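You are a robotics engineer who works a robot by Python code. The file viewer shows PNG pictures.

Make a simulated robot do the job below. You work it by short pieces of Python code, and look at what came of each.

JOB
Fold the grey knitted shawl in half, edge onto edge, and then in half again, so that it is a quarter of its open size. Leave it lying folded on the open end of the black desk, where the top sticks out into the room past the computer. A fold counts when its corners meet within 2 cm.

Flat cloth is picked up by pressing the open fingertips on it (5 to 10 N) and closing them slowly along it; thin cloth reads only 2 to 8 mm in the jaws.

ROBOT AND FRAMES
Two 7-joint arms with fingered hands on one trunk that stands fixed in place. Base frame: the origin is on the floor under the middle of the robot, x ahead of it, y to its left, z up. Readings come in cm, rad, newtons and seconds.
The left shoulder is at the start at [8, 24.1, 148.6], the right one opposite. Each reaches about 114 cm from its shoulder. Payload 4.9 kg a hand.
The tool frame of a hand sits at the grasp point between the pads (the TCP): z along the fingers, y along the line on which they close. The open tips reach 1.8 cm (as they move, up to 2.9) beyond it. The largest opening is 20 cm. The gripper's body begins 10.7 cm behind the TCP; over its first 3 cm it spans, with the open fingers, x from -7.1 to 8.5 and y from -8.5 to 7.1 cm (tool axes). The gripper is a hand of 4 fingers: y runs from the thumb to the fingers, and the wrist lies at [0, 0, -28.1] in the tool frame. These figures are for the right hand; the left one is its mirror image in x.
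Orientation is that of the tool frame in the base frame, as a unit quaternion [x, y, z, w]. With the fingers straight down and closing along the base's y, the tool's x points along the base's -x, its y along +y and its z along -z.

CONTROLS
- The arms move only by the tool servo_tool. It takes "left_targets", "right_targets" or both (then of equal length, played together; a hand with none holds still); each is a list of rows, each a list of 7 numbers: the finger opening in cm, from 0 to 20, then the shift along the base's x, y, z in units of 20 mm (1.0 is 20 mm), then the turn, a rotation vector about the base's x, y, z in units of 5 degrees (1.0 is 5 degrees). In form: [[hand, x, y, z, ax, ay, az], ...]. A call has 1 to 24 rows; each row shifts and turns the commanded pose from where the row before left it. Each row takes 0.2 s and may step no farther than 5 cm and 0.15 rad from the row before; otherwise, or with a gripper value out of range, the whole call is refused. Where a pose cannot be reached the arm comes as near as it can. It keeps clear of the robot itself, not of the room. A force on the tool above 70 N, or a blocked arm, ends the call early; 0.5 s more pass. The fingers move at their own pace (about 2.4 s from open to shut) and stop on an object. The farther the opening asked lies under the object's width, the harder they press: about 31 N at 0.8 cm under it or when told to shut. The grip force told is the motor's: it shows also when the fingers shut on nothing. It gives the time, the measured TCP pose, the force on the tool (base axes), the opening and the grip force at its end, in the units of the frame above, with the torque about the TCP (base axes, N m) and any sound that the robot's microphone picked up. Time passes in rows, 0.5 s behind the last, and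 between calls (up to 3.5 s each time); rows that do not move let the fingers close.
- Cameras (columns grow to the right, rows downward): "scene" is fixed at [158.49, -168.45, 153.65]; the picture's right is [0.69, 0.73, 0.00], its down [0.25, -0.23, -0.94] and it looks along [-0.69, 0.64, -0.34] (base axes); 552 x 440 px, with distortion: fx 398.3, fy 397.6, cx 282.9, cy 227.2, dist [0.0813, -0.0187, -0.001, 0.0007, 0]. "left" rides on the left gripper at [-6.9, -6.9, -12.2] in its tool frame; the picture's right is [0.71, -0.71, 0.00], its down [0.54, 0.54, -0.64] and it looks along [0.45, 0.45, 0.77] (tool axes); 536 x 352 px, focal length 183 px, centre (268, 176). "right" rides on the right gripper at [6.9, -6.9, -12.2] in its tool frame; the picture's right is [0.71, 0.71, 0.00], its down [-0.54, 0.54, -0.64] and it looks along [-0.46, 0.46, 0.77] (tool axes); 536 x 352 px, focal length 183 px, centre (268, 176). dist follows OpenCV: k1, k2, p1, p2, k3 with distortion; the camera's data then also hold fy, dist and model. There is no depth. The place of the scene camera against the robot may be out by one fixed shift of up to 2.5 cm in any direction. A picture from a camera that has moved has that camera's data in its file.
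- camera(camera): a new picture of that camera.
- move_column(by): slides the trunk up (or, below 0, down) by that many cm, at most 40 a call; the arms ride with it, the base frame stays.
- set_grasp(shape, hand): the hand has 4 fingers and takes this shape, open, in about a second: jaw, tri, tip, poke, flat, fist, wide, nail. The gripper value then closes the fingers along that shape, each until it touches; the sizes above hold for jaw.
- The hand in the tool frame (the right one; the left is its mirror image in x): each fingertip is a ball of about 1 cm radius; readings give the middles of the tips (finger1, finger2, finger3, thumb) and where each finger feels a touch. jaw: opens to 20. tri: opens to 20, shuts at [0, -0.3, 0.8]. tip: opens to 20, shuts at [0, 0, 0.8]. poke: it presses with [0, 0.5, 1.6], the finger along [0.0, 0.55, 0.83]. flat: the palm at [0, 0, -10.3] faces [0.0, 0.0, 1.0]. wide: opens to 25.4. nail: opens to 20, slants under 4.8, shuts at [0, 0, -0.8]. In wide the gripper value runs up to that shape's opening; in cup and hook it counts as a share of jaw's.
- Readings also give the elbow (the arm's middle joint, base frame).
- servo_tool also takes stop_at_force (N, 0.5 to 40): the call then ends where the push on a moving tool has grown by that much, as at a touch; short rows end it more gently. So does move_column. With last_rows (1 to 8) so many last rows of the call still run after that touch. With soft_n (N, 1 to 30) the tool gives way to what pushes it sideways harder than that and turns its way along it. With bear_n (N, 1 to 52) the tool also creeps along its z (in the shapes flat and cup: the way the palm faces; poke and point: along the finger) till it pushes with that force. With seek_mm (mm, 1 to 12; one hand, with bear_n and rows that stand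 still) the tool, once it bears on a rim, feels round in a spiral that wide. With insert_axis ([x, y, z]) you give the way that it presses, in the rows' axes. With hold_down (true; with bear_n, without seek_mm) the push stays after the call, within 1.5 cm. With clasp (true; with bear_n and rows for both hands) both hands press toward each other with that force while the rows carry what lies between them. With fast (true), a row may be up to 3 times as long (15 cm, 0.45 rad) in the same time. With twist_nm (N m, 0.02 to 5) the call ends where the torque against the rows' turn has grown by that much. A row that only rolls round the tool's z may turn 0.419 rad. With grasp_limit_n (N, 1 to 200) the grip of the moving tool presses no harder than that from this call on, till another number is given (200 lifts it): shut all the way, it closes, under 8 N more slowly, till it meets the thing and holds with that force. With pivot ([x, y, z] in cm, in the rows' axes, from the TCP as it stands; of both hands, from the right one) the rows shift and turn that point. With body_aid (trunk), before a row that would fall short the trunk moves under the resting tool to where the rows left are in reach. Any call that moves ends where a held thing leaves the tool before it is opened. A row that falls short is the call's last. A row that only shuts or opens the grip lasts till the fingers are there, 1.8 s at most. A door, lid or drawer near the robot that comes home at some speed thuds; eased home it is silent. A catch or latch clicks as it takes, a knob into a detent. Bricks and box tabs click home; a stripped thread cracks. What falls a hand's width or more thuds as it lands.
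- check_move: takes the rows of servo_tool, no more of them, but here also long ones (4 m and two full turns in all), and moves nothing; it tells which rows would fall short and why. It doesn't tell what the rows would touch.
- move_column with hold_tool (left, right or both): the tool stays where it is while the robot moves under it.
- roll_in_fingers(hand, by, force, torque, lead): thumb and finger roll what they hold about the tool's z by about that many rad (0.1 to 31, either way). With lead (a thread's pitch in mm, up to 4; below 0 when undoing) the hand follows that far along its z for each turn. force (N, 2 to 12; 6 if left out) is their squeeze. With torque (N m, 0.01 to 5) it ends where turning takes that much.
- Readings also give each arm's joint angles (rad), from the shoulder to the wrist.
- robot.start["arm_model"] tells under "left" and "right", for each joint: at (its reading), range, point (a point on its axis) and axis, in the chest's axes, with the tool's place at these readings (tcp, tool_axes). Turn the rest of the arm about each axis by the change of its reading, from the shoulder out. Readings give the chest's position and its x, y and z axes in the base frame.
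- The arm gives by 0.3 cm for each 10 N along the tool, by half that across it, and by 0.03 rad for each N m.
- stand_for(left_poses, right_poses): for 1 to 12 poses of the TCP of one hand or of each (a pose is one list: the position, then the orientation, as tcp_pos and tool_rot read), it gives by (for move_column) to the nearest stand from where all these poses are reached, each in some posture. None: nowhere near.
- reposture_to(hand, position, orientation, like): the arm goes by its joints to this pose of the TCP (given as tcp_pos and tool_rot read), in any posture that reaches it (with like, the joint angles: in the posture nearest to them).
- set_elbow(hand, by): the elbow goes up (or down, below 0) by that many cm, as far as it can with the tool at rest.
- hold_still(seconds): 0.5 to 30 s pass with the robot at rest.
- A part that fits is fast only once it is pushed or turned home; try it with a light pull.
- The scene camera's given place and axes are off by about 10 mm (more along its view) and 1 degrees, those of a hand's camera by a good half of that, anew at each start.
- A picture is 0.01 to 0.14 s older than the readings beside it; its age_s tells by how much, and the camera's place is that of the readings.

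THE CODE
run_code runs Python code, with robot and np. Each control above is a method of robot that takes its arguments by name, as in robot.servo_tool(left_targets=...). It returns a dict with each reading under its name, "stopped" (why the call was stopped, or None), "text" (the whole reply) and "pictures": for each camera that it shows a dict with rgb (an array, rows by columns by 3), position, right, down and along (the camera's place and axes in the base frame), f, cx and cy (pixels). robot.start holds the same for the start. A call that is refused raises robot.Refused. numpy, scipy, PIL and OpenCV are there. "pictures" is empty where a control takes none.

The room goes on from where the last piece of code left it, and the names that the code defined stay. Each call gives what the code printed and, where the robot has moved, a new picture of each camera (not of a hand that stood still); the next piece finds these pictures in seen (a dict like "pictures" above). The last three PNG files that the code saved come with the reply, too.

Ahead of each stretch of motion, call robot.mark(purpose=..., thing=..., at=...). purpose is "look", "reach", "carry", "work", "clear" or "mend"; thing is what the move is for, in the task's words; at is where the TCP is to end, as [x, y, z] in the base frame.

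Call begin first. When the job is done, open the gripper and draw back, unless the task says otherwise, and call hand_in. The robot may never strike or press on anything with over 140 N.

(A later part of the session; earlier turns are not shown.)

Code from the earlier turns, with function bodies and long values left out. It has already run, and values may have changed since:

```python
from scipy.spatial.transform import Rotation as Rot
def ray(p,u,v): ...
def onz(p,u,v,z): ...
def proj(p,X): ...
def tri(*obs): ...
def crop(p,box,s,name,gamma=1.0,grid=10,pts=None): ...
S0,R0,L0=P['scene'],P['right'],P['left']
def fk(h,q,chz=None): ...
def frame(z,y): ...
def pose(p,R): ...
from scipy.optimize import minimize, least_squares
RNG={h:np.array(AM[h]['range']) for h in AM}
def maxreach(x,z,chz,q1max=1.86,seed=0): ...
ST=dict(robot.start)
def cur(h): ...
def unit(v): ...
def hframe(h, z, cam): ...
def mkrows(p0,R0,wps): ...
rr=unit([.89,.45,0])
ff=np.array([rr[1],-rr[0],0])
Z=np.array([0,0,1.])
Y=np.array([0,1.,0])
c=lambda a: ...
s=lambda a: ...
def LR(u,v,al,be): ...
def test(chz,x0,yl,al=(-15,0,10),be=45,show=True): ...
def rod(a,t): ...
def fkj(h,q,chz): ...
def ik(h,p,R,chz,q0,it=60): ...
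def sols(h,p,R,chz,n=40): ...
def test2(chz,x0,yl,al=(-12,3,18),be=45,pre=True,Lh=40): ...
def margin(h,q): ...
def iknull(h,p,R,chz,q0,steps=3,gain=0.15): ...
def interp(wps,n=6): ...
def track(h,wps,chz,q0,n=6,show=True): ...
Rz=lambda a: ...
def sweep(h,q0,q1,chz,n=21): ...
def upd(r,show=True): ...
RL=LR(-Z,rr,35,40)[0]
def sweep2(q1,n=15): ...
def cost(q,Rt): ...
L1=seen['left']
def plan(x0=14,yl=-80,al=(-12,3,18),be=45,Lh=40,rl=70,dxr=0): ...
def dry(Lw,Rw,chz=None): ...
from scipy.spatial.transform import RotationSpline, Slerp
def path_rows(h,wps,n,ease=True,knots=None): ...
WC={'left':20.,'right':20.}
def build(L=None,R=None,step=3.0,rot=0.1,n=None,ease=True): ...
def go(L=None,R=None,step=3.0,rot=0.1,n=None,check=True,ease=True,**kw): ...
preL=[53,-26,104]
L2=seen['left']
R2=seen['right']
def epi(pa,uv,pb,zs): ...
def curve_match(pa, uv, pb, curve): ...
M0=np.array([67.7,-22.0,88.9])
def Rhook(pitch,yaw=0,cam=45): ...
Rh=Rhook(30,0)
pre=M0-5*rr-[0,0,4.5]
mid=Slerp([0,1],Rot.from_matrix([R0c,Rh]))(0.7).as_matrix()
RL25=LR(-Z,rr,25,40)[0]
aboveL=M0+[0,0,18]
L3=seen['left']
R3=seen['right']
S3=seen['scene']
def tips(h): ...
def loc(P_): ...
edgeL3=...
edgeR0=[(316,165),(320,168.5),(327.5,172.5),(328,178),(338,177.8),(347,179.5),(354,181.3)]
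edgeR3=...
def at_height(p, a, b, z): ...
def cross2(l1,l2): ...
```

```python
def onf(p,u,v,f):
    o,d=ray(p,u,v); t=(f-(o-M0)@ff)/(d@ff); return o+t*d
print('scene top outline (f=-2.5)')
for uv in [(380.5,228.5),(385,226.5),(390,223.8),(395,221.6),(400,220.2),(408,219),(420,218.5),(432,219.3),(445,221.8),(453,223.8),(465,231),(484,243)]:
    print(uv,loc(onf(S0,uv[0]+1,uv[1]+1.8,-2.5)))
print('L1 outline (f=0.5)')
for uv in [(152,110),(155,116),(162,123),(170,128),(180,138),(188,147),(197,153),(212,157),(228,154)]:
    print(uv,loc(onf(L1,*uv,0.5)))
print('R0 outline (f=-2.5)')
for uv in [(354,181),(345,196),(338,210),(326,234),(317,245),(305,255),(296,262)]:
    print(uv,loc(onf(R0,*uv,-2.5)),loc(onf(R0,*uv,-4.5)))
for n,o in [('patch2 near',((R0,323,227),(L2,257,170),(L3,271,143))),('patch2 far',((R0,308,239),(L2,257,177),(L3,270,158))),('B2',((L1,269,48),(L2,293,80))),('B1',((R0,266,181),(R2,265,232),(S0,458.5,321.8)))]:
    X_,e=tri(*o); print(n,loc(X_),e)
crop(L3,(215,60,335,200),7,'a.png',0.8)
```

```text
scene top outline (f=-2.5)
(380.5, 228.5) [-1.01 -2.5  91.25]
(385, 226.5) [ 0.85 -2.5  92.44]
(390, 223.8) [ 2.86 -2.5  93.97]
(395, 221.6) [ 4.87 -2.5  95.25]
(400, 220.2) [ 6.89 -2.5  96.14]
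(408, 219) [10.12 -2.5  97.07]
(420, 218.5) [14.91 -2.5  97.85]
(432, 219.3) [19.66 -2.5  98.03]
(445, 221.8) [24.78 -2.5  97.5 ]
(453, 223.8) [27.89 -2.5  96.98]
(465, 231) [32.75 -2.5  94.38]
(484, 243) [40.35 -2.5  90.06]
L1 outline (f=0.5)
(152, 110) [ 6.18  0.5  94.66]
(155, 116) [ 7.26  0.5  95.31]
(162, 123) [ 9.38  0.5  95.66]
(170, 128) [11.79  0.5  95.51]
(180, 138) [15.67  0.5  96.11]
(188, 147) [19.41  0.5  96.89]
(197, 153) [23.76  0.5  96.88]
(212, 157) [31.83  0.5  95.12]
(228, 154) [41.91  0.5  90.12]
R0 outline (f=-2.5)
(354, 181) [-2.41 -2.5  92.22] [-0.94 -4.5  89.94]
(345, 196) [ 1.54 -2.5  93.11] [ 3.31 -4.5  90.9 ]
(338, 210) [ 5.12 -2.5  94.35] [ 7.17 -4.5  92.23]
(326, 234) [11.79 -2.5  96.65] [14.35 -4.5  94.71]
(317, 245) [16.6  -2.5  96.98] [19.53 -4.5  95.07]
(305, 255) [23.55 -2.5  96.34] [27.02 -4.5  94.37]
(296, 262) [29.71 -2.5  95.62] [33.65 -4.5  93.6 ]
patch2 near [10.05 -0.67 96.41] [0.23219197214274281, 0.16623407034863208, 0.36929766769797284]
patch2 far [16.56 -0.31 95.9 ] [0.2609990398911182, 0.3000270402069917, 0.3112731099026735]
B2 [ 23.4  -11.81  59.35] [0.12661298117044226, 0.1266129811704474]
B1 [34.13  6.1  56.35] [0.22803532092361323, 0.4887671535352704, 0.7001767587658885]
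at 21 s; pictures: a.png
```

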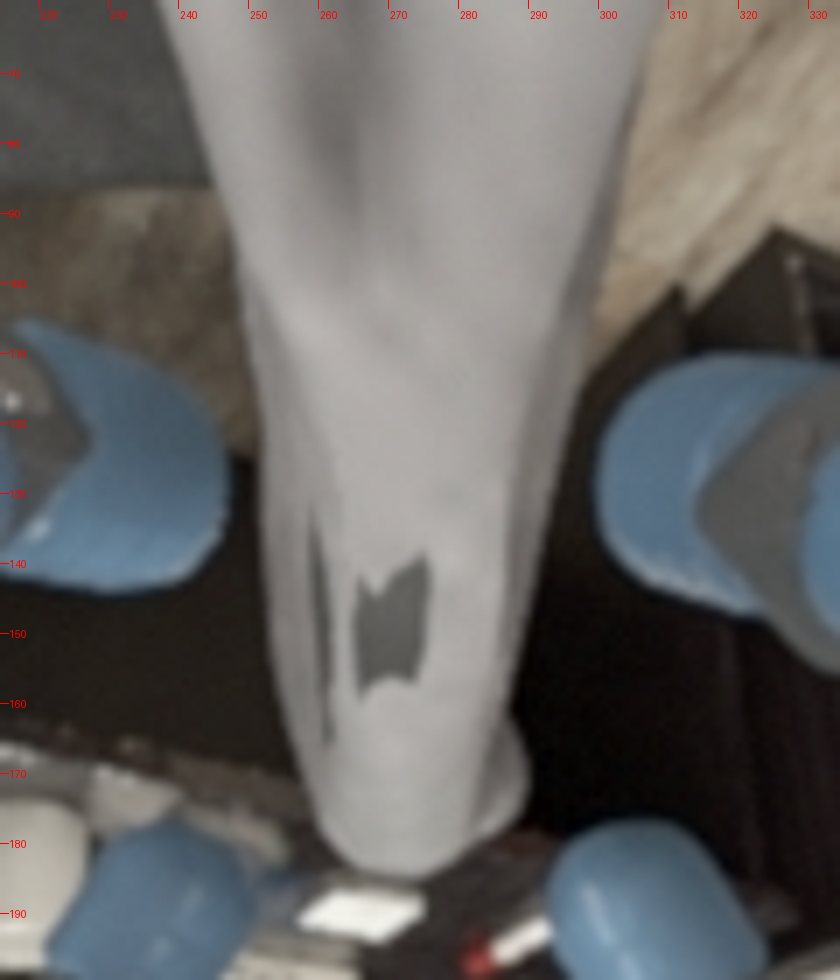

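```python
def W(s_,f_,z_): return np.array([M0[0],M0[1],0])+s_*rr+f_*ff+z_*Z
def Ltip(u,v,al,rol=0): return LR(u,v,al,45)[0]@Rz(-45+rol)
RA=LR(-Z,rr,0,45)[1]@Rz(90)
preA=W(-19,0,72)
print('left tip axes y,cam',Ltip(-Z,rr,45)[:,1],Ltip(-Z,rr,45)@[-1,-1,0])
qR=np.array(ST['right_joint angles'])
so=[x for x in sols('right',preA,RA,120.2,60) if x[0][1]>0]
for q,pts in sorted(so,key=lambda x:x[0][0])[::2]:
    dev,sink,P_=sweep('right',qR,q,120.2)
    print(q,pts[3],'dev %.1f sink %.1f'%(dev,sink),'max s %.1f'%max(loc(p)[0] for p in P_))
def plan3(x0=20,yl=-80,al=(-10,5,18),be=45,Lh=36,rl=(60,70,80)):
    Lw=[(W(0,-.7,94),Ltip(-Z,rr,45),3)];Rw=[(preA,RA,10)]
    def add(pl,u,v,al,be,rol=0):
        Lw.append((np.array(pl,float),Ltip(u,v,al,rol),0)); Rw.append((np.array(pl)+unit(u)*Lh,LR(u,v,al,be)[1]@Rz(90),0))
    add(W(-7,-.7,102),-Z,rr,30,45)
    add([60,-30,118],[-.3,-.7,-.65],[.6,.3,-.7],20,45)
    add([50,-45,124],[-.3,-.95,0],-Z,10,45,30)
    add([32,-62,124],[-.1,-1,0],-Z,0,be,50)
    add([x0,yl,121],-Y,-Z,al[0],be,rl[0])
    add([x0+20,yl,99],-Y,-Z,al[1],be,rl[1])
    add([x0,yl,80],-Y,-Z,al[2],be,rl[2])
    return Lw,Rw
dry(*plan3())
```

```text
left tip axes y,cam [0.63 0.32 0.71] [-0.18 -1.21 -0.71]
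[-1.65  0.43  2.43  2.35  0.49 -1.77 -0.38] [ 9.46 -8.21 78.25] dev 14.1 sink 0.0 max s -5.2
[-0.66  1.26  2.28  2.35  2.86  1.91  1.59] [ 42.91  -1.07 103.89] dev 80.5 sink 0.1 max s -5.2
[-0.4   1.52  2.42  2.35 -0.51 -1.76 -1.92] [ 50.07  -9.41 114.72] dev 66.5 sink 0.0 max s -5.2
[-0.27  1.62  2.51  2.35  2.56  1.67  1.07] [ 51.84 -14.46 119.04] dev 94.2 sink 2.7 max s -5.2
[-0.22  1.66  2.54  2.35 -0.61 -1.63 -2.13] [ 52.28 -16.64 120.59] dev 75.3 sink 0.0 max s -5.2
[-0.2   1.67  2.56  2.35 -0.62 -1.62 -2.15] [ 52.42 -17.57 121.22] dev 76.3 sink 0.1 max s -5.2
[-0.19  1.68  2.57  2.35 -0.63 -1.61 -2.16] [ 52.47 -17.97 121.48] dev 76.7 sink 0.2 max s -5.2
[ 1.49  1.53 -2.43  2.35 -0.06 -0.54  2.09] [ 14.32 -68.31 115.14] dev 9.6 sink 0.0 max s 4.2
[ 1.56  1.47 -2.39  2.35  0.07 -0.54  1.9 ] [ 11.46 -68.26 112.6 ] dev 9.0 sink 0.0 max s 3.7
[ 1.71  1.31 -2.31  2.35 -2.79  0.59 -1.66] [  5.07 -66.67 106.11] dev 28.6 sink 0.0 max s 1.1
left hand would fall short: row 3, 4, 5, 6, 8 (row 3: the arm would meet the other arm; short by 9.1 cm and 0.541 rad; the last pose is in reach with the trunk moved by -15.0 cm; with body_aid the robot looks for a place from whic
right hand would fall short: row 6 (row 6: the arm would meet the other arm; short by 11.3 cm and 0.052 rad; another posture of the arm reaches the last pose; with body_aid the robot looks for a place from which the rows are in re
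at 21 s; pictures: scene
```

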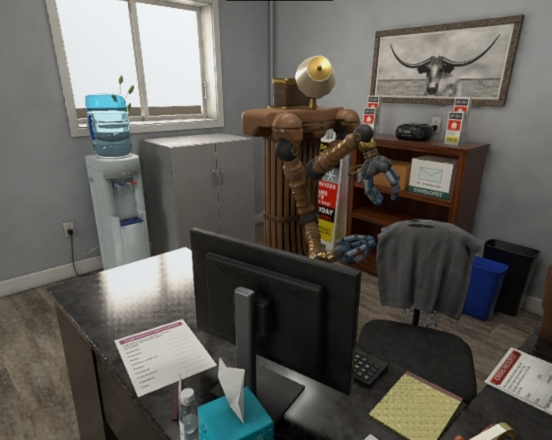

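```python
def sweepR(q1,n=15):
    out=[fkj('right',qR+(q1-qR)*t,120.2) for t in np.linspace(0,1,n)]
    P_=np.array([o[0] for o in out]); a,b=P_[0],P_[-1]; t=np.clip((P_-a)@(b-a)/((b-a)@(b-a)),0,1)
    dev=np.linalg.norm(P_-a-t[:,None]*(b-a),axis=1).max(); sink=min(a[2],b[2])-P_[:,2].min()
    l=np.array([loc(p) for p in P_])
    return dev,sink,l,out[-1][1],out
def costR(q):
    dev,sink,l,R,out=sweepR(q)
    L=np.linalg.norm(np.diff(l,axis=0),axis=1).sum()+1.5*np.linalg.norm(out[-1][0]-preA)
    return L+25*Rot.from_matrix(R@RA.T).magnitude()+5*max(dev-12,0)**2+5*max(sink-3,0)**2+5*(np.maximum(l[1:,0]+6,0)**2).sum()+5*(np.maximum(l[:,2]-88,0)**2).sum()+5*max(64-l[:,2].min(),0)**2
for q2min in (0.9,1.2):
    b=RNG['right'].copy();b[:,0]+=.1;b[:,1]-=.1;b[1,0]=q2min;b[5,1]=-0.3;b[2,1]=-1.8
    r=minimize(costR,[1.7,1.2,-2.3,2.3,0.4,-0.6,1.1],bounds=b,method='SLSQP',options={'maxiter':80})
    dev,sink,l,R,out=sweepR(r.x)
    print('%.1f'%r.fun,r.x,'dev %.1f sink %.1f'%(dev,sink),R[:,2],'ang %.2f'%Rot.from_matrix(R@RA.T).magnitude(),'elb',out[-1][2][3]); print(l[::2])
    if q2min==1.2: qRT=r.x
```

```text
132.8 [ 1.77  0.9  -1.8   1.32  2.66 -1.63  2.9 ] dev 3.7 sink 0.0 [0.24 0.96 0.16] ang 2.69 elb [  5.23 -58.7   91.68]
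[[ -5.19  -0.27  84.85]
 [ -5.09   0.63  87.39]
 [ -5.97   1.01  88.26]
 [ -7.91   1.51  87.65]
 [-11.02   2.63  85.99]
 [-15.35   4.63  83.81]
 [-20.92   7.6   81.73]
 [-27.71  11.42  80.34]]
147.7 [ 1.61  1.2  -1.8   1.34  2.63 -1.66  2.9 ] dev 3.4 sink 0.4 [ 0.04  0.99 -0.16] ang 2.87 elb [ 10.33 -65.6  103.14]
[[ -5.19  -0.27  84.85]
 [ -5.15   0.66  87.43]
 [ -6.12   1.    88.28]
 [ -8.27   1.66  87.69]
 [-11.68   3.29  86.3 ]
 [-16.33   6.22  84.93]
 [-22.05  10.46  84.4 ]
 [-28.6   15.72  85.49]]
at 21 s; pictures: none, as the robot has not moved
```

```python
def pinv_track(h,q0,wps,chz,wt=np.ones(7),k=0.0,qref=None,n=25):
    q=np.array(q0,float); p,R,_,_=fkj(h,q,chz); lo,hi=RNG[h].T; res=[]
    for i,(pt,Rt,*_) in enumerate(interp([(p,R)]+list(wps),n)[1:]):
        for it in range(4):
            pp,RR,pts,J=fkj(h,q,chz); e=np.r_[pt-pp,20*Rot.from_matrix(Rt@RR.T).as_rotvec()]
            act=np.ones(7)
            for _ in range(3):
                Wi=np.diag(act/wt); Jp=Wi@J.T@np.linalg.inv(J@Wi@J.T+np.eye(6)*0.5)
                dq=Jp@e
                if k and it==0: dq=dq+(np.eye(7)-Jp@J)@(act*k*((0 if qref is None else qref)-q))
                bad=((q+dq<lo)|(q+dq>hi))&(act>0)
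                if not bad.any(): break
                act[bad]=0
            q=np.clip(q+dq,lo,hi)
        if (i+1)%n==0: res.append((q.copy(),pts[3].copy(),np.linalg.norm(e)))
    return res
q_a=[1.086,0.911,-1.126,1.721,0.908,-2.012,-1.244]
print('real R',qR)
for k in (0,0.01,0.03,0.1): print(k,pinv_track('right',q_a,[(np.array([60,-40,81.]),mid),(pre,Rh)],120.2,k=k)[-1])
print('real L [-0.834 0.543 -0.36 1.531 -0.483 -2.019 0.616]')
for k in (0,0.01,0.03,0.1): print(k,pinv_track('left',[0.77,0.677,-1.962,2.403,-0.066,-1.913,0.906],[(np.array(preL,float),RL)],148.6,k=k)[-1])
print('real L2',ST['left_joint angles'])
for k in (0,0.01,0.03,0.1): print(k,pinv_track('left',[-1.44,0.974,0.518,1.641,-1.26,-2.016,-0.098],[(aboveL,RL25)],120.2,k=k)[-1])
print('to preA')
for k in (0,0.01,0.03): print(k,pinv_track('right',qR,[(preA,RA)],120.2,k=k)[-1],pinv_track('right',qR,[(np.array([58,-46,76.]),Slerp([0,1],Rot.from_matrix([Rh,RA]))(0.8).as_matrix()),(preA,RA)],120.2,k=k))
```

```text
real R [ 1.55 -0.43 -0.81  1.78  1.83 -1.32 -1.83]
0 (array([ 1.57, -0.42, -0.83,  1.76,  1.84, -1.32, -1.84]), array([11.  , -8.3 , 78.29]), np.float64(1.836362720045152e-07))
0.01 (array([ 1.15, -0.29, -0.61,  1.76,  2.02, -1.13, -1.91]), array([  6.19, -14.39,  76.41]), np.float64(5.924682486003564e-07))
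0.03 (array([ 0.68, -0.23, -0.28,  1.76,  2.17, -1.  , -2.  ]), array([  3.69, -19.15,  75.79]), np.float64(9.880391965416242e-07))
0.1 (array([ 0.44, -0.22, -0.09,  1.76,  2.24, -0.95, -2.04]), array([  2.83, -21.3 ,  75.69]), np.float64(1.483745137728114e-06))
real L [-0.834 0.543 -0.36 1.531 -0.483 -2.019 0.616]
0 (array([-0.85,  0.55, -0.34,  1.5 , -0.49, -2.  ,  0.61]), array([ 24.66,   3.04, 112.58]), np.float64(1.1006556267012327e-07))
0.01 (array([-0.85,  0.55, -0.33,  1.5 , -0.49, -2.  ,  0.61]), array([ 24.64,   3.04, 112.58]), np.float64(1.0940608006538969e-07))
0.03 (array([-0.85,  0.55, -0.33,  1.5 , -0.49, -2.  ,  0.6 ]), array([ 24.59,   3.02, 112.57]), np.float64(1.0825816855045007e-07))
0.1 (array([-0.86,  0.55, -0.32,  1.5 , -0.49, -2.  ,  0.6 ]), array([ 24.45,   2.95, 112.55]), np.float64(1.0562854534141822e-07))
real L2 [-1.309, 1.307, 0.874, 1.381, -1.365, -1.792, -0.253]
0 (array([-1.18,  1.2 ,  0.64,  1.36, -1.15, -1.95, -0.19]), array([ 26.57, -14.73, 107.26]), np.float64(6.347316434029799e-08))
0.01 (array([-1.13,  1.17,  0.54,  1.36, -1.06, -2.01, -0.16]), array([ 28.19, -13.47, 106.04]), np.float64(5.4266954808504897e-08))
0.03 (array([-1.13,  1.17,  0.53,  1.36, -1.06, -2.01, -0.16]), array([ 28.22, -13.45, 106.02]), np.float64(5.2114525568132346e-08))
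0.1 (array([-1.13,  1.17,  0.53,  1.36, -1.06, -2.01, -0.16]), array([ 28.22, -13.45, 106.02]), np.float64(1.8337515647745254e-07))
to preA
0 (array([ 1.37, -0.39, -0.63,  2.35,  0.52, -1.74, -0.32]), array([ 7.63, -9.99, 77.59]), np.float64(3.106944033276096e-07)) [(array([ 1.48, -0.05, -0.61,  2.08,  0.93, -1.55, -0.42]), array([ 10.49, -25.07,  75.38]), np.float64(2.3074460349039053e-07)), (array([ 1.36, -0.39, -0.62,  2.35,  0.53, -1.74, -0.31]), array([  7.44, -10.18,  77.53]), np.float64(1.818589030443245e-08))]
0.01 (array([ 1.07, -0.33, -0.41,  2.35,  0.58, -1.67, -0.21]), array([  4.24, -13.8 ,  76.67]), np.float64(2.8437001643932513e-07)) [(array([ 1.21, -0.04, -0.36,  2.08,  0.93, -1.54, -0.41]), array([ 10.06, -25.45,  75.37]), np.float64(2.094150156096113e-07)), (array([ 0.89, -0.31, -0.27,  2.35,  0.61, -1.64, -0.16]), array([  2.72, -15.78,  76.4 ]), np.float64(3.461704325656878e-08))]
0.03 (array([ 0.66, -0.3 , -0.09,  2.35,  0.64, -1.59, -0.09]), array([  1.01, -18.26,  76.24]), np.float64(3.467917249031588e-07)) [(array([ 0.86, -0.04, -0.01,  2.08,  0.94, -1.53, -0.4 ]), array([  9.58, -25.86,  75.36]), np.float64(2.1843114995659612e-07)), (array([ 0.43, -0.3 ,  0.1 ,  2.35,  0.66, -1.55, -0.04]), array([ -0.49, -20.71,  76.25]), np.float64(5.1997362354752634e-08))]
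at 21 s; pictures: none, as the robot has not moved
```

```python
def segd(a,b,c_,d):
    t=np.linspace(0,1,9)[:,None]; A=a+(b-a)*t; u=d-c_; k=np.clip((A-c_)@u/(u@u+1e-9),0,1)[:,None]
    return np.linalg.norm(A-c_-k*u,axis=1).min()
def caps(h,q,chz,tipshape=False):
    p,R,pts,_=fkj(h,q,chz); z=R[:,2]; sg=1 if h=='right' else -1
    C=[('up',pts[1],pts[3],5.5),('fore',pts[3],pts[5],4.7),('wr',pts[5],p-16*z,5),('palm',p-14*z,p-12*z,8),('fing',p-8*z,p-2*z,4),('cam',p-16*z,p+R@[sg*6.9,-6.9,-12.2],2)]
    if tipshape: C+=[('sp1',p+R@[5,0,-12],p+R@[14.6,0,-1.6],1.5),('sp2',p+R@[-5,0,-12],p+R@[-14.6,0,-1.6],1.5)]
    return C
def clear(qL,qR_,chz,tipshape=True):
    return min((segd(a[1],a[2],b[1],b[2])-a[3]-b[3],a[0],b[0]) for a in caps('left',qL,chz,tipshape) for b in caps('right',qR_,chz))
def Ltip(u,v,al,rol=0): return LR(u,v,al,45)[0]@Rz(45+rol)
def plan3(x0=20,yl=-80,al=(-10,5,18),be=45,Lh=36,rl=(60,70,80),dxr=0):
    Lw=[];Rw=[]
    def add(pl,u,v,al,be,rol=0):
        Lw.append((np.array(pl,float),Ltip(u,v,al,rol),0)); Rw.append((np.array(pl)+unit(u)*Lh,LR(u,v,al,be)[1]@Rz(90),0))
    add(W(-7,-.7,102),-Z,rr,35,45)
    add([62,-30,118],[-.3,-.7,-.65],[.6,.3,-.7],20,45)
    add([52,-45,124],[-.3,-.95,0],-Z,10,45,30)
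    add([34,-62,124],[-.1,-1,0],-Z,0,be,50)
    u=[dxr,-Lh,0]
    add([x0,yl,120],u,-Z,al[0],be,rl[0])
    add([x0+10,yl,110],u,-Z,(al[0]+al[1])/2,be,rl[0])
    add([x0+20,yl,99],u,-Z,al[1],be,rl[1])
    add([x0+10,yl,93],u,-Z,(al[2]+al[1])/2,be,rl[1])
    add([x0,yl,80],u,-Z,al[2],be,rl[2])
    return Lw,Rw
Lw,Rw=plan3()
chz=120.2
soL=[x for x in sols('left',*Lw[0][:2],chz,80) if x[0][1]>0 and x[0][5]<0]
soR=[x for x in sols('right',*Rw[0][:2],chz,80) if x[0][1]>0 and x[0][5]<0 and x[0][2]<0 and x[0][0]>1]
def thin(so,d=5):
    out=[]
    for x in sorted(so,key=lambda x:x[0][2]):
        if all(np.linalg.norm(x[1][3]-y[1][3])>d for y in out): out.append(x)
    return out
soL=thin(soL);soR=thin(soR)
TL=[pinv_track('left',q,Lw,chz,n=8) for q,_ in soL];TR=[pinv_track('right',q,Rw,chz,n=8) for q,_ in soR]
for (q,pts),T in zip(soL,TL): print('L',q,pts[3],'| top',T[4][0],T[4][1],'| end',T[-1][0],T[-1][1],'e %.1f'%max(t[2] for t in T))
for (q,pts),T in zip(soR,TR): print('R',q,pts[3],'| top',T[4][0],T[4][1],'| end',T[-1][0],T[-1][1],'e %.1f'%max(t[2] for t in T))
for i,a in enumerate(TL):
    print(i,[ '%.0f@%d'%min((clear(x[0],y[0],chz)[0],k) for k,(x,y) in enumerate(zip(a,b))) for b in TR])
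```

```text
L [-0.36  2.09 -2.12  1.52  1.64 -1.47  0.64] [ 44.18   6.66 140.35] | top [-1.03  1.87 -2.3   1.11  2.69  0.69  0.1 ] [ 27.92 -14.78 130.82] | end [-1.24  1.43 -2.55  0.62  2.64  0.33 -0.03] [ 20.09 -18.14 110.68] e 0.0
L [-0.3   1.97 -1.94  1.52  1.5  -1.61  0.64] [ 46.88   8.18 136.13] | top [-1.03  1.12 -0.83  1.11 -0.15 -0.3   1.39] [ 26.64 -13.15 103.31] | end [-1.1   1.09 -1.32  0.62 -0.03 -0.16  1.34] [ 22.51 -13.65 100.59] e 0.0
L [-0.25  1.81 -1.74  1.52  1.33 -1.78  0.61] [ 49.21   9.29 130.27] | top [-1.07  1.09 -0.72  1.11 -0.05 -0.29  1.21] [ 25.18 -13.3  102.14] | end [-1.11  1.06 -1.21  0.62  0.07 -0.16  1.14] [ 22.06 -13.38  99.77] e 0.0
L [-0.24  1.61 -1.5   1.52  1.08 -1.99  0.53] [ 50.42   9.42 122.04] | top [-1.14  1.05 -0.58  1.11  0.08 -0.29  0.95] [ 23.   -13.55 100.77] | end [-1.14  1.02 -1.05  0.62  0.21 -0.17  0.84] [ 21.22 -13.05  98.64] e 0.0
L [-1.22  0.96  0.4   1.52 -1.07 -2.   -0.83] [ 22.71 -11.89  97.66] | top [-1.85  1.81  2.15  1.11  0.14 -0.85 -1.76] [ -0.95 -19.16 128.54] | end [-1.7   1.33  2.1   0.62 -0.01 -0.48 -1.88] [  6.22 -18.96 107.43] e 0.0
L [-1.4   1.05  0.7   1.52 -1.29 -1.82 -0.91] [ 17.32 -15.36 100.81] | top [-1.86  1.8   2.14  1.11  0.14 -0.85 -1.76] [ -1.07 -19.17 128.38] | end [-1.7   1.33  2.09  0.62 -0.   -0.48 -1.87] [  6.18 -18.94 107.35] e 0.0
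L [-1.5   1.14  0.89  1.52 -1.43 -1.69 -0.94] [ 13.99 -17.41 104.02] | top [-1.85  1.81  2.15  1.11  0.14 -0.85 -1.76] [ -0.99 -19.16 128.5 ] | end [-1.7   1.33  2.09  0.62 -0.01 -0.48 -1.88] [  6.21 -18.95 107.41] e 0.0
L [-1.6   1.28  1.1   1.52 -1.6  -1.51 -0.95] [ 10.56 -19.36 109.01] | top [-1.86  1.8   2.14  1.11  0.14 -0.85 -1.76] [ -1.06 -19.17 128.4 ] | end [-1.7   1.33  2.09  0.62 -0.   -0.48 -1.88] [  6.18 -18.94 107.36] e 0.0
L [-1.69  1.69  1.6   1.52 -2.09 -1.08 -0.82] [  6.84 -20.55 125.35] | top [-1.84  1.82  2.18  1.11  0.13 -0.85 -1.79] [ -0.54 -19.13 129.11] | end [-1.69  1.34  2.13  0.62 -0.02 -0.48 -1.91] [  6.38 -19.05 107.7 ] e 0.0
L [-1.66  1.9   1.85  1.52 -2.42 -0.89 -0.64] [  8.36 -18.78 133.72] | top [-1.84  1.82  2.18  1.11  0.13 -0.85 -1.78] [ -0.61 -19.14 129.  ] | end [-1.69  1.33  2.12  0.62 -0.02 -0.48 -1.9 ] [  6.35 -19.03 107.65] e 0.0
L [-1.58  2.06  2.08  1.52 -2.75 -0.79 -0.43] [ 11.15 -16.33 139.6 ] | top [-1.84  1.82  2.18  1.11  0.13 -0.85 -1.79] [ -0.6  -19.14 129.02] | end [-1.69  1.34  2.12  0.62 -0.02 -0.48 -1.9 ] [  6.35 -19.03 107.66] e 0.0
R [ 1.01  1.54 -2.5   2.1  -0.25 -0.62  2.62] [ 33.76 -60.64 115.69] | top [ 1.85  1.47 -0.88  1.2   0.66 -1.54 -1.75] [ -1.48 -67.99 118.26] | end [ 1.86  0.89 -0.9   1.19  0.25 -1.12 -1.75] [  0.75 -59.87  94.01] e 0.0
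R [ 1.11  1.46 -2.42  2.1  -0.12 -0.6   2.38] [ 30.   -62.48 112.32] | top [ 1.86  1.47 -0.88  1.2   0.66 -1.54 -1.74] [ -1.52 -67.98 118.31] | end [ 1.86  0.89 -0.9   1.19  0.25 -1.12 -1.75] [  0.72 -59.89  94.03] e 0.0
R [ 1.47  1.07 -2.18  2.1   0.38 -0.68  1.43] [ 15.13 -61.79  96.8 ] | top [ 1.86  1.47 -0.88  1.2   0.66 -1.54 -1.74] [ -1.52 -67.98 118.31] | end [ 1.86  0.89 -0.9   1.19  0.25 -1.12 -1.75] [  0.72 -59.89  94.03] e 0.0
R [ 1.63  0.87 -2.11  2.1   0.51 -0.79  1.08] [  9.53 -57.1   89.75] | top [ 1.86  1.47 -0.88  1.2   0.66 -1.54 -1.75] [ -1.49 -67.99 118.27] | end [ 1.86  0.89 -0.9   1.19  0.25 -1.12 -1.75] [  0.74 -59.88  94.01] e 0.0
R [ 1.73  0.74 -2.09  2.1   0.55 -0.87  0.89] [  6.86 -53.11  85.92] | top [ 1.85  1.47 -0.88  1.2   0.66 -1.54 -1.75] [ -1.48 -67.99 118.26] | end [ 1.86  0.89 -0.9   1.19  0.25 -1.12 -1.75] [  0.75 -59.87  94.  ] e 0.0
R [ 1.83  0.64 -2.08  2.1   0.58 -0.94  0.75] [  5.13 -49.22  83.08] | top [ 1.86  1.47 -0.89  1.2   0.67 -1.53 -1.74] [ -1.61 -67.97 118.42] | end [ 1.86  0.89 -0.9   1.19  0.25 -1.12 -1.75] [  0.65 -59.91  94.09] e 0.0
0 ['-5@4', '-5@4', '-5@4', '-5@4', '-5@4', '-5@4']
1 ['-5@4', '-5@4', '-5@4', '-5@4', '-5@4', '-5@4']
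2 ['-5@4', '-5@4', '-5@4', '-5@4', '-5@4', '-5@4']
3 ['-5@4', '-5@4', '-5@4', '-5@4', '-5@4', '-5@4']
4 ['-8@5', '-8@5', '-8@5', '-8@5', '-8@5', '-8@5']
5 ['-8@5', '-8@5', '-8@5', '-8@5', '-8@5', '-8@5']
6 ['-8@5', '-8@5', '-8@5', '-8@5', '-8@5', '-8@5']
7 ['-8@5', '-8@5', '-8@5', '-8@5', '-8@5', '-8@5']
8 ['-8@5', '-8@5', '-8@5', '-8@5', '-8@5', '-8@5']
9 ['-8@5', '-8@5', '-8@5', '-8@5', '-8@5', '-8@5']
10 ['-8@5', '-8@5', '-8@5', '-8@5', '-8@5', '-8@5']
at 21 s; pictures: none, as the robot has not moved
```

```python
def plan3(x0=20,yl=-80,al=(-10,5,18),be=45,Lh=36,rl=(-45,-45,0,50,80),dxr=0):
    Lw=[];Rw=[]
    def add(pl,u,v,al,be,rol=0):
        Lw.append((np.array(pl,float),Ltip(u,v,al,rol),0)); Rw.append((np.array(pl)+unit(u)*Lh,LR(u,v,al,be)[1]@Rz(90),0))
    add(W(-7,-.7,102),-Z,rr,35,45)
    add([62,-30,118],[-.3,-.7,-.65],[.6,.3,-.7],20,45)
    add([52,-45,124],[-.3,-.95,0],-Z,10,45,-10)
    add([34,-62,124],[-.1,-1,0],-Z,0,be,-30)
    u=[dxr,-Lh,0]
    add([x0,yl,120],u,-Z,al[0],be,rl[0])
    add([x0+10,yl,110],u,-Z,(al[0]+al[1])/2,be,rl[1])
    add([x0+20,yl,99],u,-Z,al[1],be,rl[2])
    add([x0+10,yl,93],u,-Z,(al[2]+al[1])/2,be,rl[3])
    add([x0,yl,80],u,-Z,al[2],be,rl[4])
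    return Lw,Rw
qL_good=np.array([-0.25,1.81,-1.74,1.52,1.33,-1.78,0.61]); qR_good=np.array([1.6,0.95,-2.13,2.1,0.47,-0.75,1.15])
for kw in (dict(),dict(x0=22),dict(be=38)):
    Lw,Rw=plan3(**kw)
    a=pinv_track('left',qL_good,Lw,chz,n=8);b=pinv_track('right',qR_good,Rw,chz,n=8)
    print(kw)
    for x,y in zip(a,b): print('  ',x[0],'%.1f'%x[2],y[0],y[1],'%.1f'%y[2],'%.1f %s %s'%clear(x[0],y[0],chz))
# reposture options now
qL=np.array(ST['left_joint angles'])
PIN=W(3.0,-0.7,91.6); zt=-Z*c(45)+rr*s(45)
for back in (10,14):
    pp=PIN-back*zt
    so=thin([x for x in sols('left',pp,Ltip(-Z,rr,45),chz,80) if x[0][1]>0 and x[0][5]<0 and x[0][2]<0])
    for q,pts in so:
        dev,sink,P_=sweep('left',qL,q,chz); print(back,q,pts[3],'dev %.1f sink %.1f'%(dev,sink),loc(P_[10]))
```

```text
{}
   [-0.25  1.81 -1.74  1.52  1.33 -1.78  0.61] 0.0 [ 1.59  0.93 -2.13  2.1   0.48 -0.75  1.17] [ 10.89 -58.59  91.56] 0.0 5.0 sp2 wr
   [ 0.03  1.64 -1.17  1.39  1.74 -1.44  0.6 ] 0.0 [ 1.63  1.88 -1.73  2.27  1.35 -1.21  0.66] [  9.48 -67.11 133.18] 0.0 7.3 sp2 wr
   [-0.08  1.28 -1.    1.52  1.84 -0.82  1.2 ] 0.0 [ 1.74  2.15 -1.48  1.85  1.42 -1.8  -0.43] [  5.68 -61.59 144.88] 0.0 9.9 sp2 wr
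   [-0.45  1.19 -1.06  1.63  0.75 -0.54  2.46] 0.0 [ 1.86  1.57 -1.02  1.68  0.79 -1.9  -1.23] [ -1.55 -67.97 122.24] 0.0 14.0 sp2 wr
   [-1.13  1.05 -0.58  1.11  0.07 -0.29  2.8 ] 0.0 [ 1.86  1.47 -0.88  1.2   0.66 -1.54 -1.75] [ -1.5  -67.98 118.28] 0.0 5.7 palm fore
   [-0.93  1.11 -0.89  0.97  0.39 -0.19  2.75] 0.0 [ 1.74  1.37 -0.97  1.19  0.55 -1.46 -1.61] [  3.98 -68.34 113.41] 0.0 9.2 palm fore
   [-0.88  1.3  -1.43  0.6   0.33  0.11  2.54] 0.0 [ 1.58  1.28 -1.04  1.04  0.44 -1.33 -1.49] [ 11.31 -67.65 109.61] 0.0 5.7 sp2 fore
   [-0.9   1.26 -1.52  0.79 -0.06 -0.13  2.1 ] 0.0 [ 1.78  1.16 -1.07  1.2   0.43 -1.28 -1.54] [  3.08 -65.8  104.19] 0.0 0.3 sp2 fore
   [-1.09  1.19 -1.62  0.62 -0.31 -0.18  1.92] 0.0 [ 1.86  0.89 -0.9   1.19  0.25 -1.12 -1.75] [  0.73 -59.88  94.02] 0.0 5.3 palm fore
{'x0': 22}
   [-0.25  1.81 -1.74  1.52  1.33 -1.78  0.61] 0.0 [ 1.59  0.93 -2.13  2.1   0.48 -0.75  1.17] [ 10.89 -58.59  91.56] 0.0 5.0 sp2 wr
   [ 0.03  1.64 -1.17  1.39  1.74 -1.44  0.6 ] 0.0 [ 1.63  1.88 -1.73  2.27  1.35 -1.21  0.66] [  9.48 -67.11 133.18] 0.0 7.3 sp2 wr
   [-0.08  1.28 -1.    1.52  1.84 -0.82  1.2 ] 0.0 [ 1.74  2.15 -1.48  1.85  1.42 -1.8  -0.43] [  5.68 -61.59 144.88] 0.0 9.9 sp2 wr
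   [-0.45  1.19 -1.06  1.63  0.75 -0.54  2.46] 0.0 [ 1.86  1.57 -1.02  1.68  0.79 -1.9  -1.23] [ -1.55 -67.97 122.24] 0.0 14.0 sp2 wr
   [-1.1   1.06 -0.61  1.09  0.14 -0.27  2.76] 0.0 [ 1.85  1.5  -0.94  1.19  0.7  -1.51 -1.7 ] [ -0.94 -68.14 119.61] 0.0 7.0 palm fore
   [-0.9   1.14 -0.95  0.93  0.46 -0.15  2.73] 0.0 [ 1.72  1.4  -1.03  1.16  0.59 -1.44 -1.56] [  4.82 -68.61 114.9 ] 0.0 10.2 fing fore
   [-0.91  1.33 -1.52  0.49  0.39  0.19  2.57] 0.0 [ 1.55  1.32 -1.1   0.99  0.49 -1.3  -1.45] [ 12.65 -67.87 111.14] 0.0 6.0 sp2 fore
   [-0.9   1.27 -1.51  0.75 -0.01 -0.09  2.03] 0.0 [ 1.76  1.2  -1.14  1.17  0.46 -1.26 -1.48] [  3.92 -66.45 105.75] 0.0 1.2 sp2 fore
   [-1.09  1.17 -1.55  0.59 -0.29 -0.13  1.83] 0.0 [ 1.86  0.94 -1.    1.18  0.28 -1.11 -1.67] [  0.57 -60.9   95.52] 0.0 7.0 palm fore
{'be': 38}
   [-0.25  1.81 -1.74  1.52  1.33 -1.78  0.61] 0.0 [ 1.59  0.93 -2.13  2.1   0.48 -0.75  1.17] [ 10.89 -58.59  91.56] 0.0 5.0 sp2 wr
   [ 0.03  1.64 -1.17  1.39  1.74 -1.44  0.6 ] 0.0 [ 1.63  1.88 -1.73  2.27  1.35 -1.21  0.66] [  9.48 -67.11 133.18] 0.0 7.3 sp2 wr
   [-0.08  1.28 -1.    1.52  1.84 -0.82  1.2 ] 0.0 [ 1.74  2.15 -1.48  1.85  1.42 -1.8  -0.43] [  5.68 -61.59 144.88] 0.0 9.9 sp2 wr
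   [-0.45  1.19 -1.06  1.63  0.75 -0.54  2.46] 0.0 [ 1.86  1.63 -1.04  1.57  0.94 -1.9  -1.24] [ -1.19 -67.83 124.99] 0.0 17.1 fing fore
   [-1.13  1.05 -0.58  1.11  0.07 -0.29  2.8 ] 0.0 [ 1.84  1.58 -0.97  1.05  0.84 -1.55 -1.76] [ -0.47 -68.15 122.95] 0.0 6.9 palm up
   [-0.93  1.11 -0.89  0.97  0.39 -0.19  2.75] 0.0 [ 1.72  1.47 -1.06  1.05  0.75 -1.47 -1.63] [  4.9  -68.88 117.96] 0.0 11.1 palm fore
   [-0.88  1.3  -1.43  0.6   0.33  0.11  2.54] 0.0 [ 1.55  1.39 -1.12  0.89  0.66 -1.33 -1.53] [ 12.69 -68.34 113.88] 0.0 7.4 sp2 fore
   [-0.9   1.26 -1.52  0.79 -0.06 -0.13  2.1 ] 0.0 [ 1.76  1.27 -1.16  1.09  0.63 -1.3  -1.55] [  3.72 -67.3  108.58] 0.0 3.4 sp2 fore
   [-1.09  1.19 -1.62  0.62 -0.31 -0.18  1.92] 0.0 [ 1.86  1.01 -1.    1.1   0.44 -1.18 -1.74] [  0.18 -62.49  98.2 ] 0.0 8.7 palm fore
10 [-0.35  1.94 -2.07  1.53  1.38 -1.62  0.71] [ 46.52   6.06 134.68] dev 59.5 sink 0.0 [-31.81  13.8  155.68]
10 [-0.3   1.83 -1.91  1.53  1.24 -1.75  0.68] [ 48.52   7.53 130.33] dev 52.8 sink 0.0 [-24.47  13.57 152.1 ]
10 [-0.26  1.7  -1.75  1.53  1.08 -1.88  0.62] [ 49.9    8.62 125.06] dev 45.5 sink 0.0 [-17.54  12.8  147.21]
14 [-0.47  2.1  -2.25  1.54  1.57 -1.5   0.73] [ 42.09   3.22 140.72] dev 68.7 sink 0.0 [-42.94  12.26 159.56]
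14 [-0.38  1.99 -2.06  1.54  1.43 -1.65  0.72] [ 45.22   5.07 136.68] dev 61.4 sink 0.0 [-33.74  12.8  157.03]
14 [-0.3   1.76 -1.76  1.54  1.16 -1.9   0.65] [ 48.88   7.16 127.99] dev 48.5 sink 0.0 [-20.59  12.4  149.4 ]
at 21 s; pictures: none, as the robot has not moved
```

```python
prePin=PIN-9*zt; RP=Ltip(-Z,rr,45)
def chair_d(pts):
    l=np.stack([(pts-M0)@rr-19,(pts-M0)@ff+0.7,pts[:,2]-50],1)
    return np.linalg.norm(np.maximum(np.abs(l)-[20,5,47],0),axis=1).min()
def sweepG(h,q0,q1,n=13):
    out=[fkj(h,q0+(q1-q0)*t,chz) for t in np.linspace(0,1,n)]
    P_=np.array([o[0] for o in out]); a,b=P_[0],P_[-1]; t=np.clip((P_-a)@(b-a)/((b-a)@(b-a)+1e-9),0,1)
    dev=np.linalg.norm(P_-a-t[:,None]*(b-a),axis=1).max(); sink=min(a[2],b[2])-P_[:,2].min()
    rot=sum(Rot.from_matrix(o2[1]@o1[1].T).magnitude() for o1,o2 in zip(out[:-1],out[1:]))
    return dev,sink,chair_d(P_),P_,out[-1][1],rot,out
def costL(q):
    dev,sink,d,P_,R,rot,out=sweepG('left',qL,q)
    L=np.linalg.norm(np.diff(P_,axis=0),axis=1).sum()+np.linalg.norm(P_[-1]-prePin)
    return L+15*(rot+Rot.from_matrix(R@RP.T).magnitude())+5*max(dev-16,0)**2+5*max(sink-3,0)**2+5*max(9-d,0)**2
cands=[]
for q3max in (-0.6,-1.0,-1.4):
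  for q0 in ([-0.5,1.2,-1.0,1.5,0.5,-1.8,0.3],[-0.8,1.0,-.6,1.5,-0.5,-1.2,0.]):
    b=RNG['left'].copy();b[:,0]+=.06;b[:,1]-=.06;b[1,0]=0.5;b[5,1]=-0.2;b[2,1]=q3max
    r=minimize(costL,q0,bounds=b,method='SLSQP',options={'maxiter':80})
    dev,sink,d,P_,R,rot,out=sweepG('left',qL,r.x)
    T=pinv_track('left',r.x,[(prePin,RP)],chz)[-1]
    print(q3max,'%.0f'%r.fun,r.x,'dev %.1f sink %.1f d %.1f rot %.1f'%(dev,sink,d,rot),P_[-1],R[:,2],'->',T[0],T[1],'%.1f'%T[2]); cands.append(r.x)
```

```text
-0.6 59 [-0.64  0.89 -0.6   1.46 -0.85 -1.95 -0.24] dev 11.7 sink 0.0 d 8.9 rot 1.0 [ 68.94 -24.31 105.89] [ 0.86  0.37 -0.33] -> [-0.96  0.81 -0.01  1.52 -0.87 -2.01 -0.66] [28.26 -4.76 92.35] 0.0
-0.6 59 [-0.64  0.89 -0.6   1.46 -0.85 -1.95 -0.24] dev 11.7 sink 0.0 d 8.9 rot 1.0 [ 68.94 -24.3  105.89] [ 0.86  0.37 -0.33] -> [-0.96  0.81 -0.01  1.52 -0.87 -2.01 -0.66] [28.26 -4.76 92.35] 0.0
-1.0 79 [-0.52  0.96 -1.    1.29 -0.95 -1.95  0.02] dev 16.0 sink 0.0 d 8.9 rot 1.4 [ 69.62 -25.33 105.87] [0.89 0.45 0.06] -> [-0.96  0.81 -0.01  1.52 -0.87 -2.01 -0.66] [28.26 -4.76 92.35] 0.0
-1.0 79 [-0.52  0.96 -1.    1.29 -0.95 -1.95  0.02] dev 16.0 sink 0.0 d 8.9 rot 1.4 [ 69.62 -25.33 105.87] [0.89 0.45 0.06] -> [-0.96  0.81 -0.01  1.52 -0.87 -2.01 -0.66] [28.26 -4.76 92.35] 0.0
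-1.4 102 [-0.73  1.11 -1.4   0.45 -1.06 -1.95  0.49] dev 16.1 sink 0.0 d 9.0 rot 1.9 [ 70.16 -29.22 105.37] [0.61 0.4  0.69] -> [-0.96  0.81 -0.01  1.52 -0.87 -2.01 -0.66] [28.25 -4.77 92.35] 0.0
-1.4 102 [-0.73  1.11 -1.4   0.45 -1.06 -1.95  0.49] dev 16.1 sink 0.0 d 9.0 rot 1.9 [ 70.16 -29.22 105.37] [0.61 0.4  0.69] -> [-0.96  0.81 -0.01  1.52 -0.87 -2.01 -0.66] [28.25 -4.77 92.35] 0.0
at 21 s; pictures: none, as the robot has not moved
```

```python
def dirv(az,el): return np.array([c(az)*c(el),s(az)*c(el),-s(el)])
def aim(R,z):
    z=unit(z); a=np.cross(R[:,2],z); n=np.linalg.norm(a)
    return R if n<1e-9 else Rot.from_rotvec(a/n*np.arctan2(n,R[:,2]@z)).as_matrix()@R
def plan4(x0=21,yl=-80,al=(-10,5,18),be=40,Lh=36,rl=(-45,-45,0,50,80),dxr=0):
    Lw,Rw=plan3(x0,yl,al,be,Lh,rl,dxr)
    for i,z in ((0,dirv(15,45)),(1,dirv(-30,35)),(2,dirv(-60,20))): Lw[i]=(Lw[i][0],aim(Lw[i][1],z),0)
    return Lw,Rw
Lw,Rw=plan4()
for q0 in (qL,np.array([-0.96,0.81,0.05,1.52,-0.9,-1.98,-0.66])):
    a=pinv_track('left',q0,[(prePin,RP),(PIN,RP)]+Lw,chz,n=8);b=pinv_track('right',qR_good,Rw[:1]*2+Rw,chz,n=8)
    print()
    for x,y in zip(a,b): print('  ',x[0],x[1],'%.1f'%x[2],y[1],'%.1f'%y[2],'%.1f %s %s'%clear(x[0],y[0],chz))
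# right: servo back, then change posture on the way down
for via,fr in [(W(-16,4,82),0.6),(W(-16,10,80),1.0),(W(-20,14,80),1.0),(W(-18,20,78),1.0)]:
    Rv=Slerp([0,1],Rot.from_matrix([Rh,RA]))(fr).as_matrix()
    qv=pinv_track('right',qR,[(via,Rv)],chz)[-1][0]
    for qe in ([1.8,1.0,-2.2,2.3,0.45,-0.7,1.1],[1.83,0.64,-2.08,2.1,0.58,-0.94,0.75]):
        for pe in (preA,W(-17,0,68)):
            q1,e,pts=ik('right',pe,RA,chz,qe)
            dev,sink,d,P_,R,rot,out=sweepG('right',qv,q1)
            print(loc(via),qv,q1,'e %.1f dev %.1f sink %.1f d %.1f rot %.1f'%(e,dev,sink,d,rot))
```

```text
[-1.45  0.96  0.77  1.52 -1.36 -1.61 -0.85] [ 15.66 -13.68  97.1 ] 0.0 [ 10.89 -58.59  91.56] 0.0 3.5 sp2 palm
   [-1.36  0.91  0.82  1.46 -1.28 -1.5  -0.82] [ 18.52 -11.54  94.93] 0.0 [ 10.89 -58.59  91.56] 0.0 1.1 sp2 palm
   [-1.52  0.96  0.76  1.68 -1.28 -1.61 -0.93] [ 12.69 -14.06  96.93] 0.0 [ 10.89 -58.59  91.56] 0.0 4.4 sp2 wr
   [-1.59  1.22  0.9   1.92 -0.87 -1.47 -0.5 ] [ 10.58 -18.83 107.11] 0.0 [  9.48 -67.11 133.18] 0.0 2.7 fore up
   [-1.85  1.55  1.25  1.89 -0.58 -1.27  0.42] [ -0.5  -20.04 120.51] 0.0 [  5.68 -61.59 144.88] 0.0 -5.0 fore up
   [-1.86  1.42  1.33  1.63  0.1  -1.41  0.78] [ -0.88 -19.58 114.38] 0.0 [ -1.35 -67.87 124.27] 0.0 -6.6 fore up
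   [-1.85  1.21  1.04  1.1   0.51 -0.63  1.  ] [ -0.4  -17.88 106.49] 0.0 [ -0.54 -68.18 122.27] 0.0 0.6 fore up
   [-1.68  1.18  1.06  0.95  0.51 -0.7   0.96] [  7.16 -18.21 105.05] 0.0 [  5.03 -68.85 117.39] 0.0 4.8 fore up
   [-1.36  1.16  0.81  0.55  0.7  -0.61  0.11] [ 19.89 -16.5  105.02] 0.0 [ 12.94 -68.25 113.39] 0.0 7.1 sp2 fore
   [-1.48  0.98  0.56  0.77  0.55 -0.56 -0.34] [ 13.77 -14.76  98.36] 0.0 [  3.93 -67.18 108.09] 0.0 3.0 sp2 fore
   [-1.52  0.91  0.37  0.61  0.52 -0.35 -0.69] [ 11.52 -13.58  95.96] 0.0 [  0.4  -62.16  97.57] 0.0 8.5 palm fore

   [-0.99  0.81  0.03  1.52 -0.9  -1.99 -0.67] [27.54 -5.26 92.36] 0.0 [ 10.89 -58.59  91.56] 0.0 3.5 sp2 palm
   [-0.92  0.75  0.07  1.46 -0.84 -1.84 -0.63] [28.55 -2.39 90.29] 0.0 [ 10.89 -58.59  91.56] 0.0 1.1 sp2 palm
   [-1.02  0.8   0.02  1.68 -0.86 -2.   -0.71] [26.23 -5.66 91.9 ] 0.0 [ 10.89 -58.59  91.56] 0.0 4.4 sp2 wr
   [-1.17  0.95  0.34  1.92 -0.53 -1.79 -0.12] [ 24.43 -10.92  97.33] 0.0 [  9.48 -67.11 133.18] 0.0 4.5 sp2 wr
   [-1.58  1.13  0.78  1.89 -0.32 -1.5   0.91] [ 10.38 -17.65 103.72] 0.0 [  5.68 -61.59 144.88] 0.0 3.9 fore up
   [-1.78  1.2   1.07  1.63  0.27 -1.36  1.02] [  2.91 -18.25 106.02] 0.0 [ -1.35 -67.87 124.27] 0.0 0.2 fore up
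   [-1.85  1.21  1.04  1.1   0.51 -0.63  1.  ] [ -0.38 -17.87 106.47] 0.0 [ -0.54 -68.18 122.27] 0.0 0.6 fore up
   [-1.68  1.18  1.06  0.95  0.51 -0.7   0.96] [  7.17 -18.2  105.03] 0.0 [  5.03 -68.85 117.39] 0.0 4.8 fore up
   [-1.36  1.16  0.81  0.55  0.7  -0.61  0.11] [ 19.9  -16.5  105.01] 0.0 [ 12.94 -68.25 113.39] 0.0 7.1 sp2 fore
   [-1.48  0.98  0.56  0.77  0.55 -0.56 -0.34] [ 13.78 -14.75  98.36] 0.0 [  3.93 -67.18 108.09] 0.0 3.0 sp2 fore
   [-1.52  0.91  0.37  0.61  0.52 -0.35 -0.69] [ 11.53 -13.57  95.95] 0.0 [  0.4  -62.16  97.57] 0.0 8.5 palm fore
[-16.   4.  82.] [ 1.42 -0.44 -0.53  2.33  1.01 -1.47 -0.71] [ 1.87  1.14 -2.24  2.35  0.56 -0.7   1.12] e 0.0 dev 20.0 sink 0.0 d 2.1 rot 0.8
[-16.   4.  82.] [ 1.42 -0.44 -0.53  2.33  1.01 -1.47 -0.71] [ 1.83  1.06 -2.27  2.26  0.52 -0.68  1.1 ] e 0.0 dev 19.3 sink 0.0 d 0.3 rot 0.7
[-16.   4.  82.] [ 1.42 -0.44 -0.53  2.33  1.01 -1.47 -0.71] [ 1.87  1.14 -2.24  2.35  0.56 -0.7   1.12] e 0.0 dev 20.0 sink 0.0 d 2.1 rot 0.8
[-16.   4.  82.] [ 1.42 -0.44 -0.53  2.33  1.01 -1.47 -0.71] [ 1.87  1.03 -2.26  2.26  0.55 -0.7   1.04] e 0.0 dev 19.0 sink 0.0 d 0.7 rot 0.7
[-16.  10.  80.] [ 1.41  0.05 -0.81  2.25  0.72 -1.77  0.07] [ 1.87  1.14 -2.24  2.35  0.56 -0.7   1.12] e 0.0 dev 12.9 sink 0.0 d 6.7 rot 0.6
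[-16.  10.  80.] [ 1.41  0.05 -0.81  2.25  0.72 -1.77  0.07] [ 1.83  1.06 -2.27  2.26  0.52 -0.68  1.1 ] e 0.0 dev 12.5 sink 0.0 d 5.1 rot 0.5
[-16.  10.  80.] [ 1.41  0.05 -0.81  2.25  0.72 -1.77  0.07] [ 1.87  1.14 -2.24  2.35  0.56 -0.7   1.12] e 0.0 dev 12.9 sink 0.0 d 6.7 rot 0.6
[-16.  10.  80.] [ 1.41  0.05 -0.81  2.25  0.72 -1.77  0.07] [ 1.87  1.03 -2.26  2.26  0.55 -0.7   1.04] e 0.0 dev 12.0 sink 0.0 d 5.6 rot 0.5
[-20.  14.  80.] [ 1.42  0.1  -0.7   2.2   0.8  -1.8   0.  ] [ 1.87  1.14 -2.24  2.35  0.56 -0.7   1.12] e 0.0 dev 15.0 sink 0.0 d 8.6 rot 0.6
[-20.  14.  80.] [ 1.42  0.1  -0.7   2.2   0.8  -1.8   0.  ] [ 1.83  1.06 -2.27  2.26  0.52 -0.68  1.1 ] e 0.0 dev 14.8 sink 0.0 d 7.1 rot 0.5
[-20.  14.  80.] [ 1.42  0.1  -0.7   2.2   0.8  -1.8   0.  ] [ 1.87  1.14 -2.24  2.35  0.56 -0.7   1.12] e 0.0 dev 15.0 sink 0.0 d 8.6 rot 0.6
[-20.  14.  80.] [ 1.42  0.1  -0.7   2.2   0.8  -1.8   0.  ] [ 1.87  1.03 -2.26  2.26  0.55 -0.7   1.04] e 0.0 dev 14.3 sink 0.0 d 7.6 rot 0.5
[-18.  20.  78.] [ 1.41  0.23 -0.75  2.02  0.85 -1.68 -0.  ] [ 1.87  1.14 -2.24  2.35  0.56 -0.7   1.12] e 0.0 dev 13.1 sink 0.0 d 10.3 rot 0.6
[-18.  20.  78.] [ 1.41  0.23 -0.75  2.02  0.85 -1.68 -0.  ] [ 1.83  1.06 -2.27  2.26  0.52 -0.68  1.1 ] e 0.0 dev 12.7 sink 0.0 d 8.9 rot 0.5
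[-18.  20.  78.] [ 1.41  0.23 -0.75  2.02  0.85 -1.68 -0.  ] [ 1.87  1.14 -2.24  2.35  0.56 -0.7   1.12] e 0.0 dev 13.1 sink 0.0 d 10.3 rot 0.6
[-18.  20.  78.] [ 1.41  0.23 -0.75  2.02  0.85 -1.68 -0.  ] [ 1.87  1.03 -2.26  2.26  0.55 -0.7   1.04] e 0.0 dev 12.0 sink 0.0 d 9.3 rot 0.5
at 21 s; pictures: none, as the robot has not moved
```

```python
robot.mark(purpose='reach',thing='grey knitted shawl, near end of its fold on the chair back',at=[float(a) for a in prePin])
r=upd(robot.set_grasp(shape='tip',hand='left')); WC['left']=20.
print(ST['left_fingertips'])
via=W(-16,11,79)
rows=build(L=[(prePin+[0,0,3],Slerp([0,1],Rot.from_matrix([cur('left')[1],RP]))(0.5).as_matrix(),8),(prePin,RP,3.8)],R=[(W(-12,6,82),Slerp([0,1],Rot.from_matrix([Rh,RA]))(0.5).as_matrix(),0),(via,RA,0)])
print(len(rows['left_targets']),robot.check_move(**rows)['text'])
```

```text
t 21.7 stopped None chest [0.35, -0.22, 120.12]
  left [67.71, -21.92, 106.88] F [-0.8, -0.4, -0.3] w 19.27 g 0.1 q [-1.309, 1.307, 0.874, 1.381, -1.365, -1.792, -0.253] elb [22.36, -17.56, 110.76]
  right [63.22, -24.24, 84.55] F [0.0, -0.1, 0.3] w 0.0 g 30.8 q [1.548, -0.428, -0.813, 1.785, 1.831, -1.316, -1.826] elb [10.62, -8.04, 78.0]
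[[-13.71, 0.01, -0.61], [-0.02, 10.84, 0.78], [13.61, -0.05, -0.6], [-0.07, -11.07, 0.84]]
15 every row is in reach
left fingertips at the last pose, as now bent (base frame): [[54.8, -27.6, 88.6], [69.7, -32.3, 97.4], [72.6, -18.6, 108.5], [59.8, -12.7, 97.4]]
right fingertips at the last pose, as now bent (base frame): [[59.1, -37.9, 78.8], [59.8, -39.0, 78.8], [58.9, -39.4, 77.9], [58.2, -38.3, 77.9]]
at 22 s; pictures: scene, left
```

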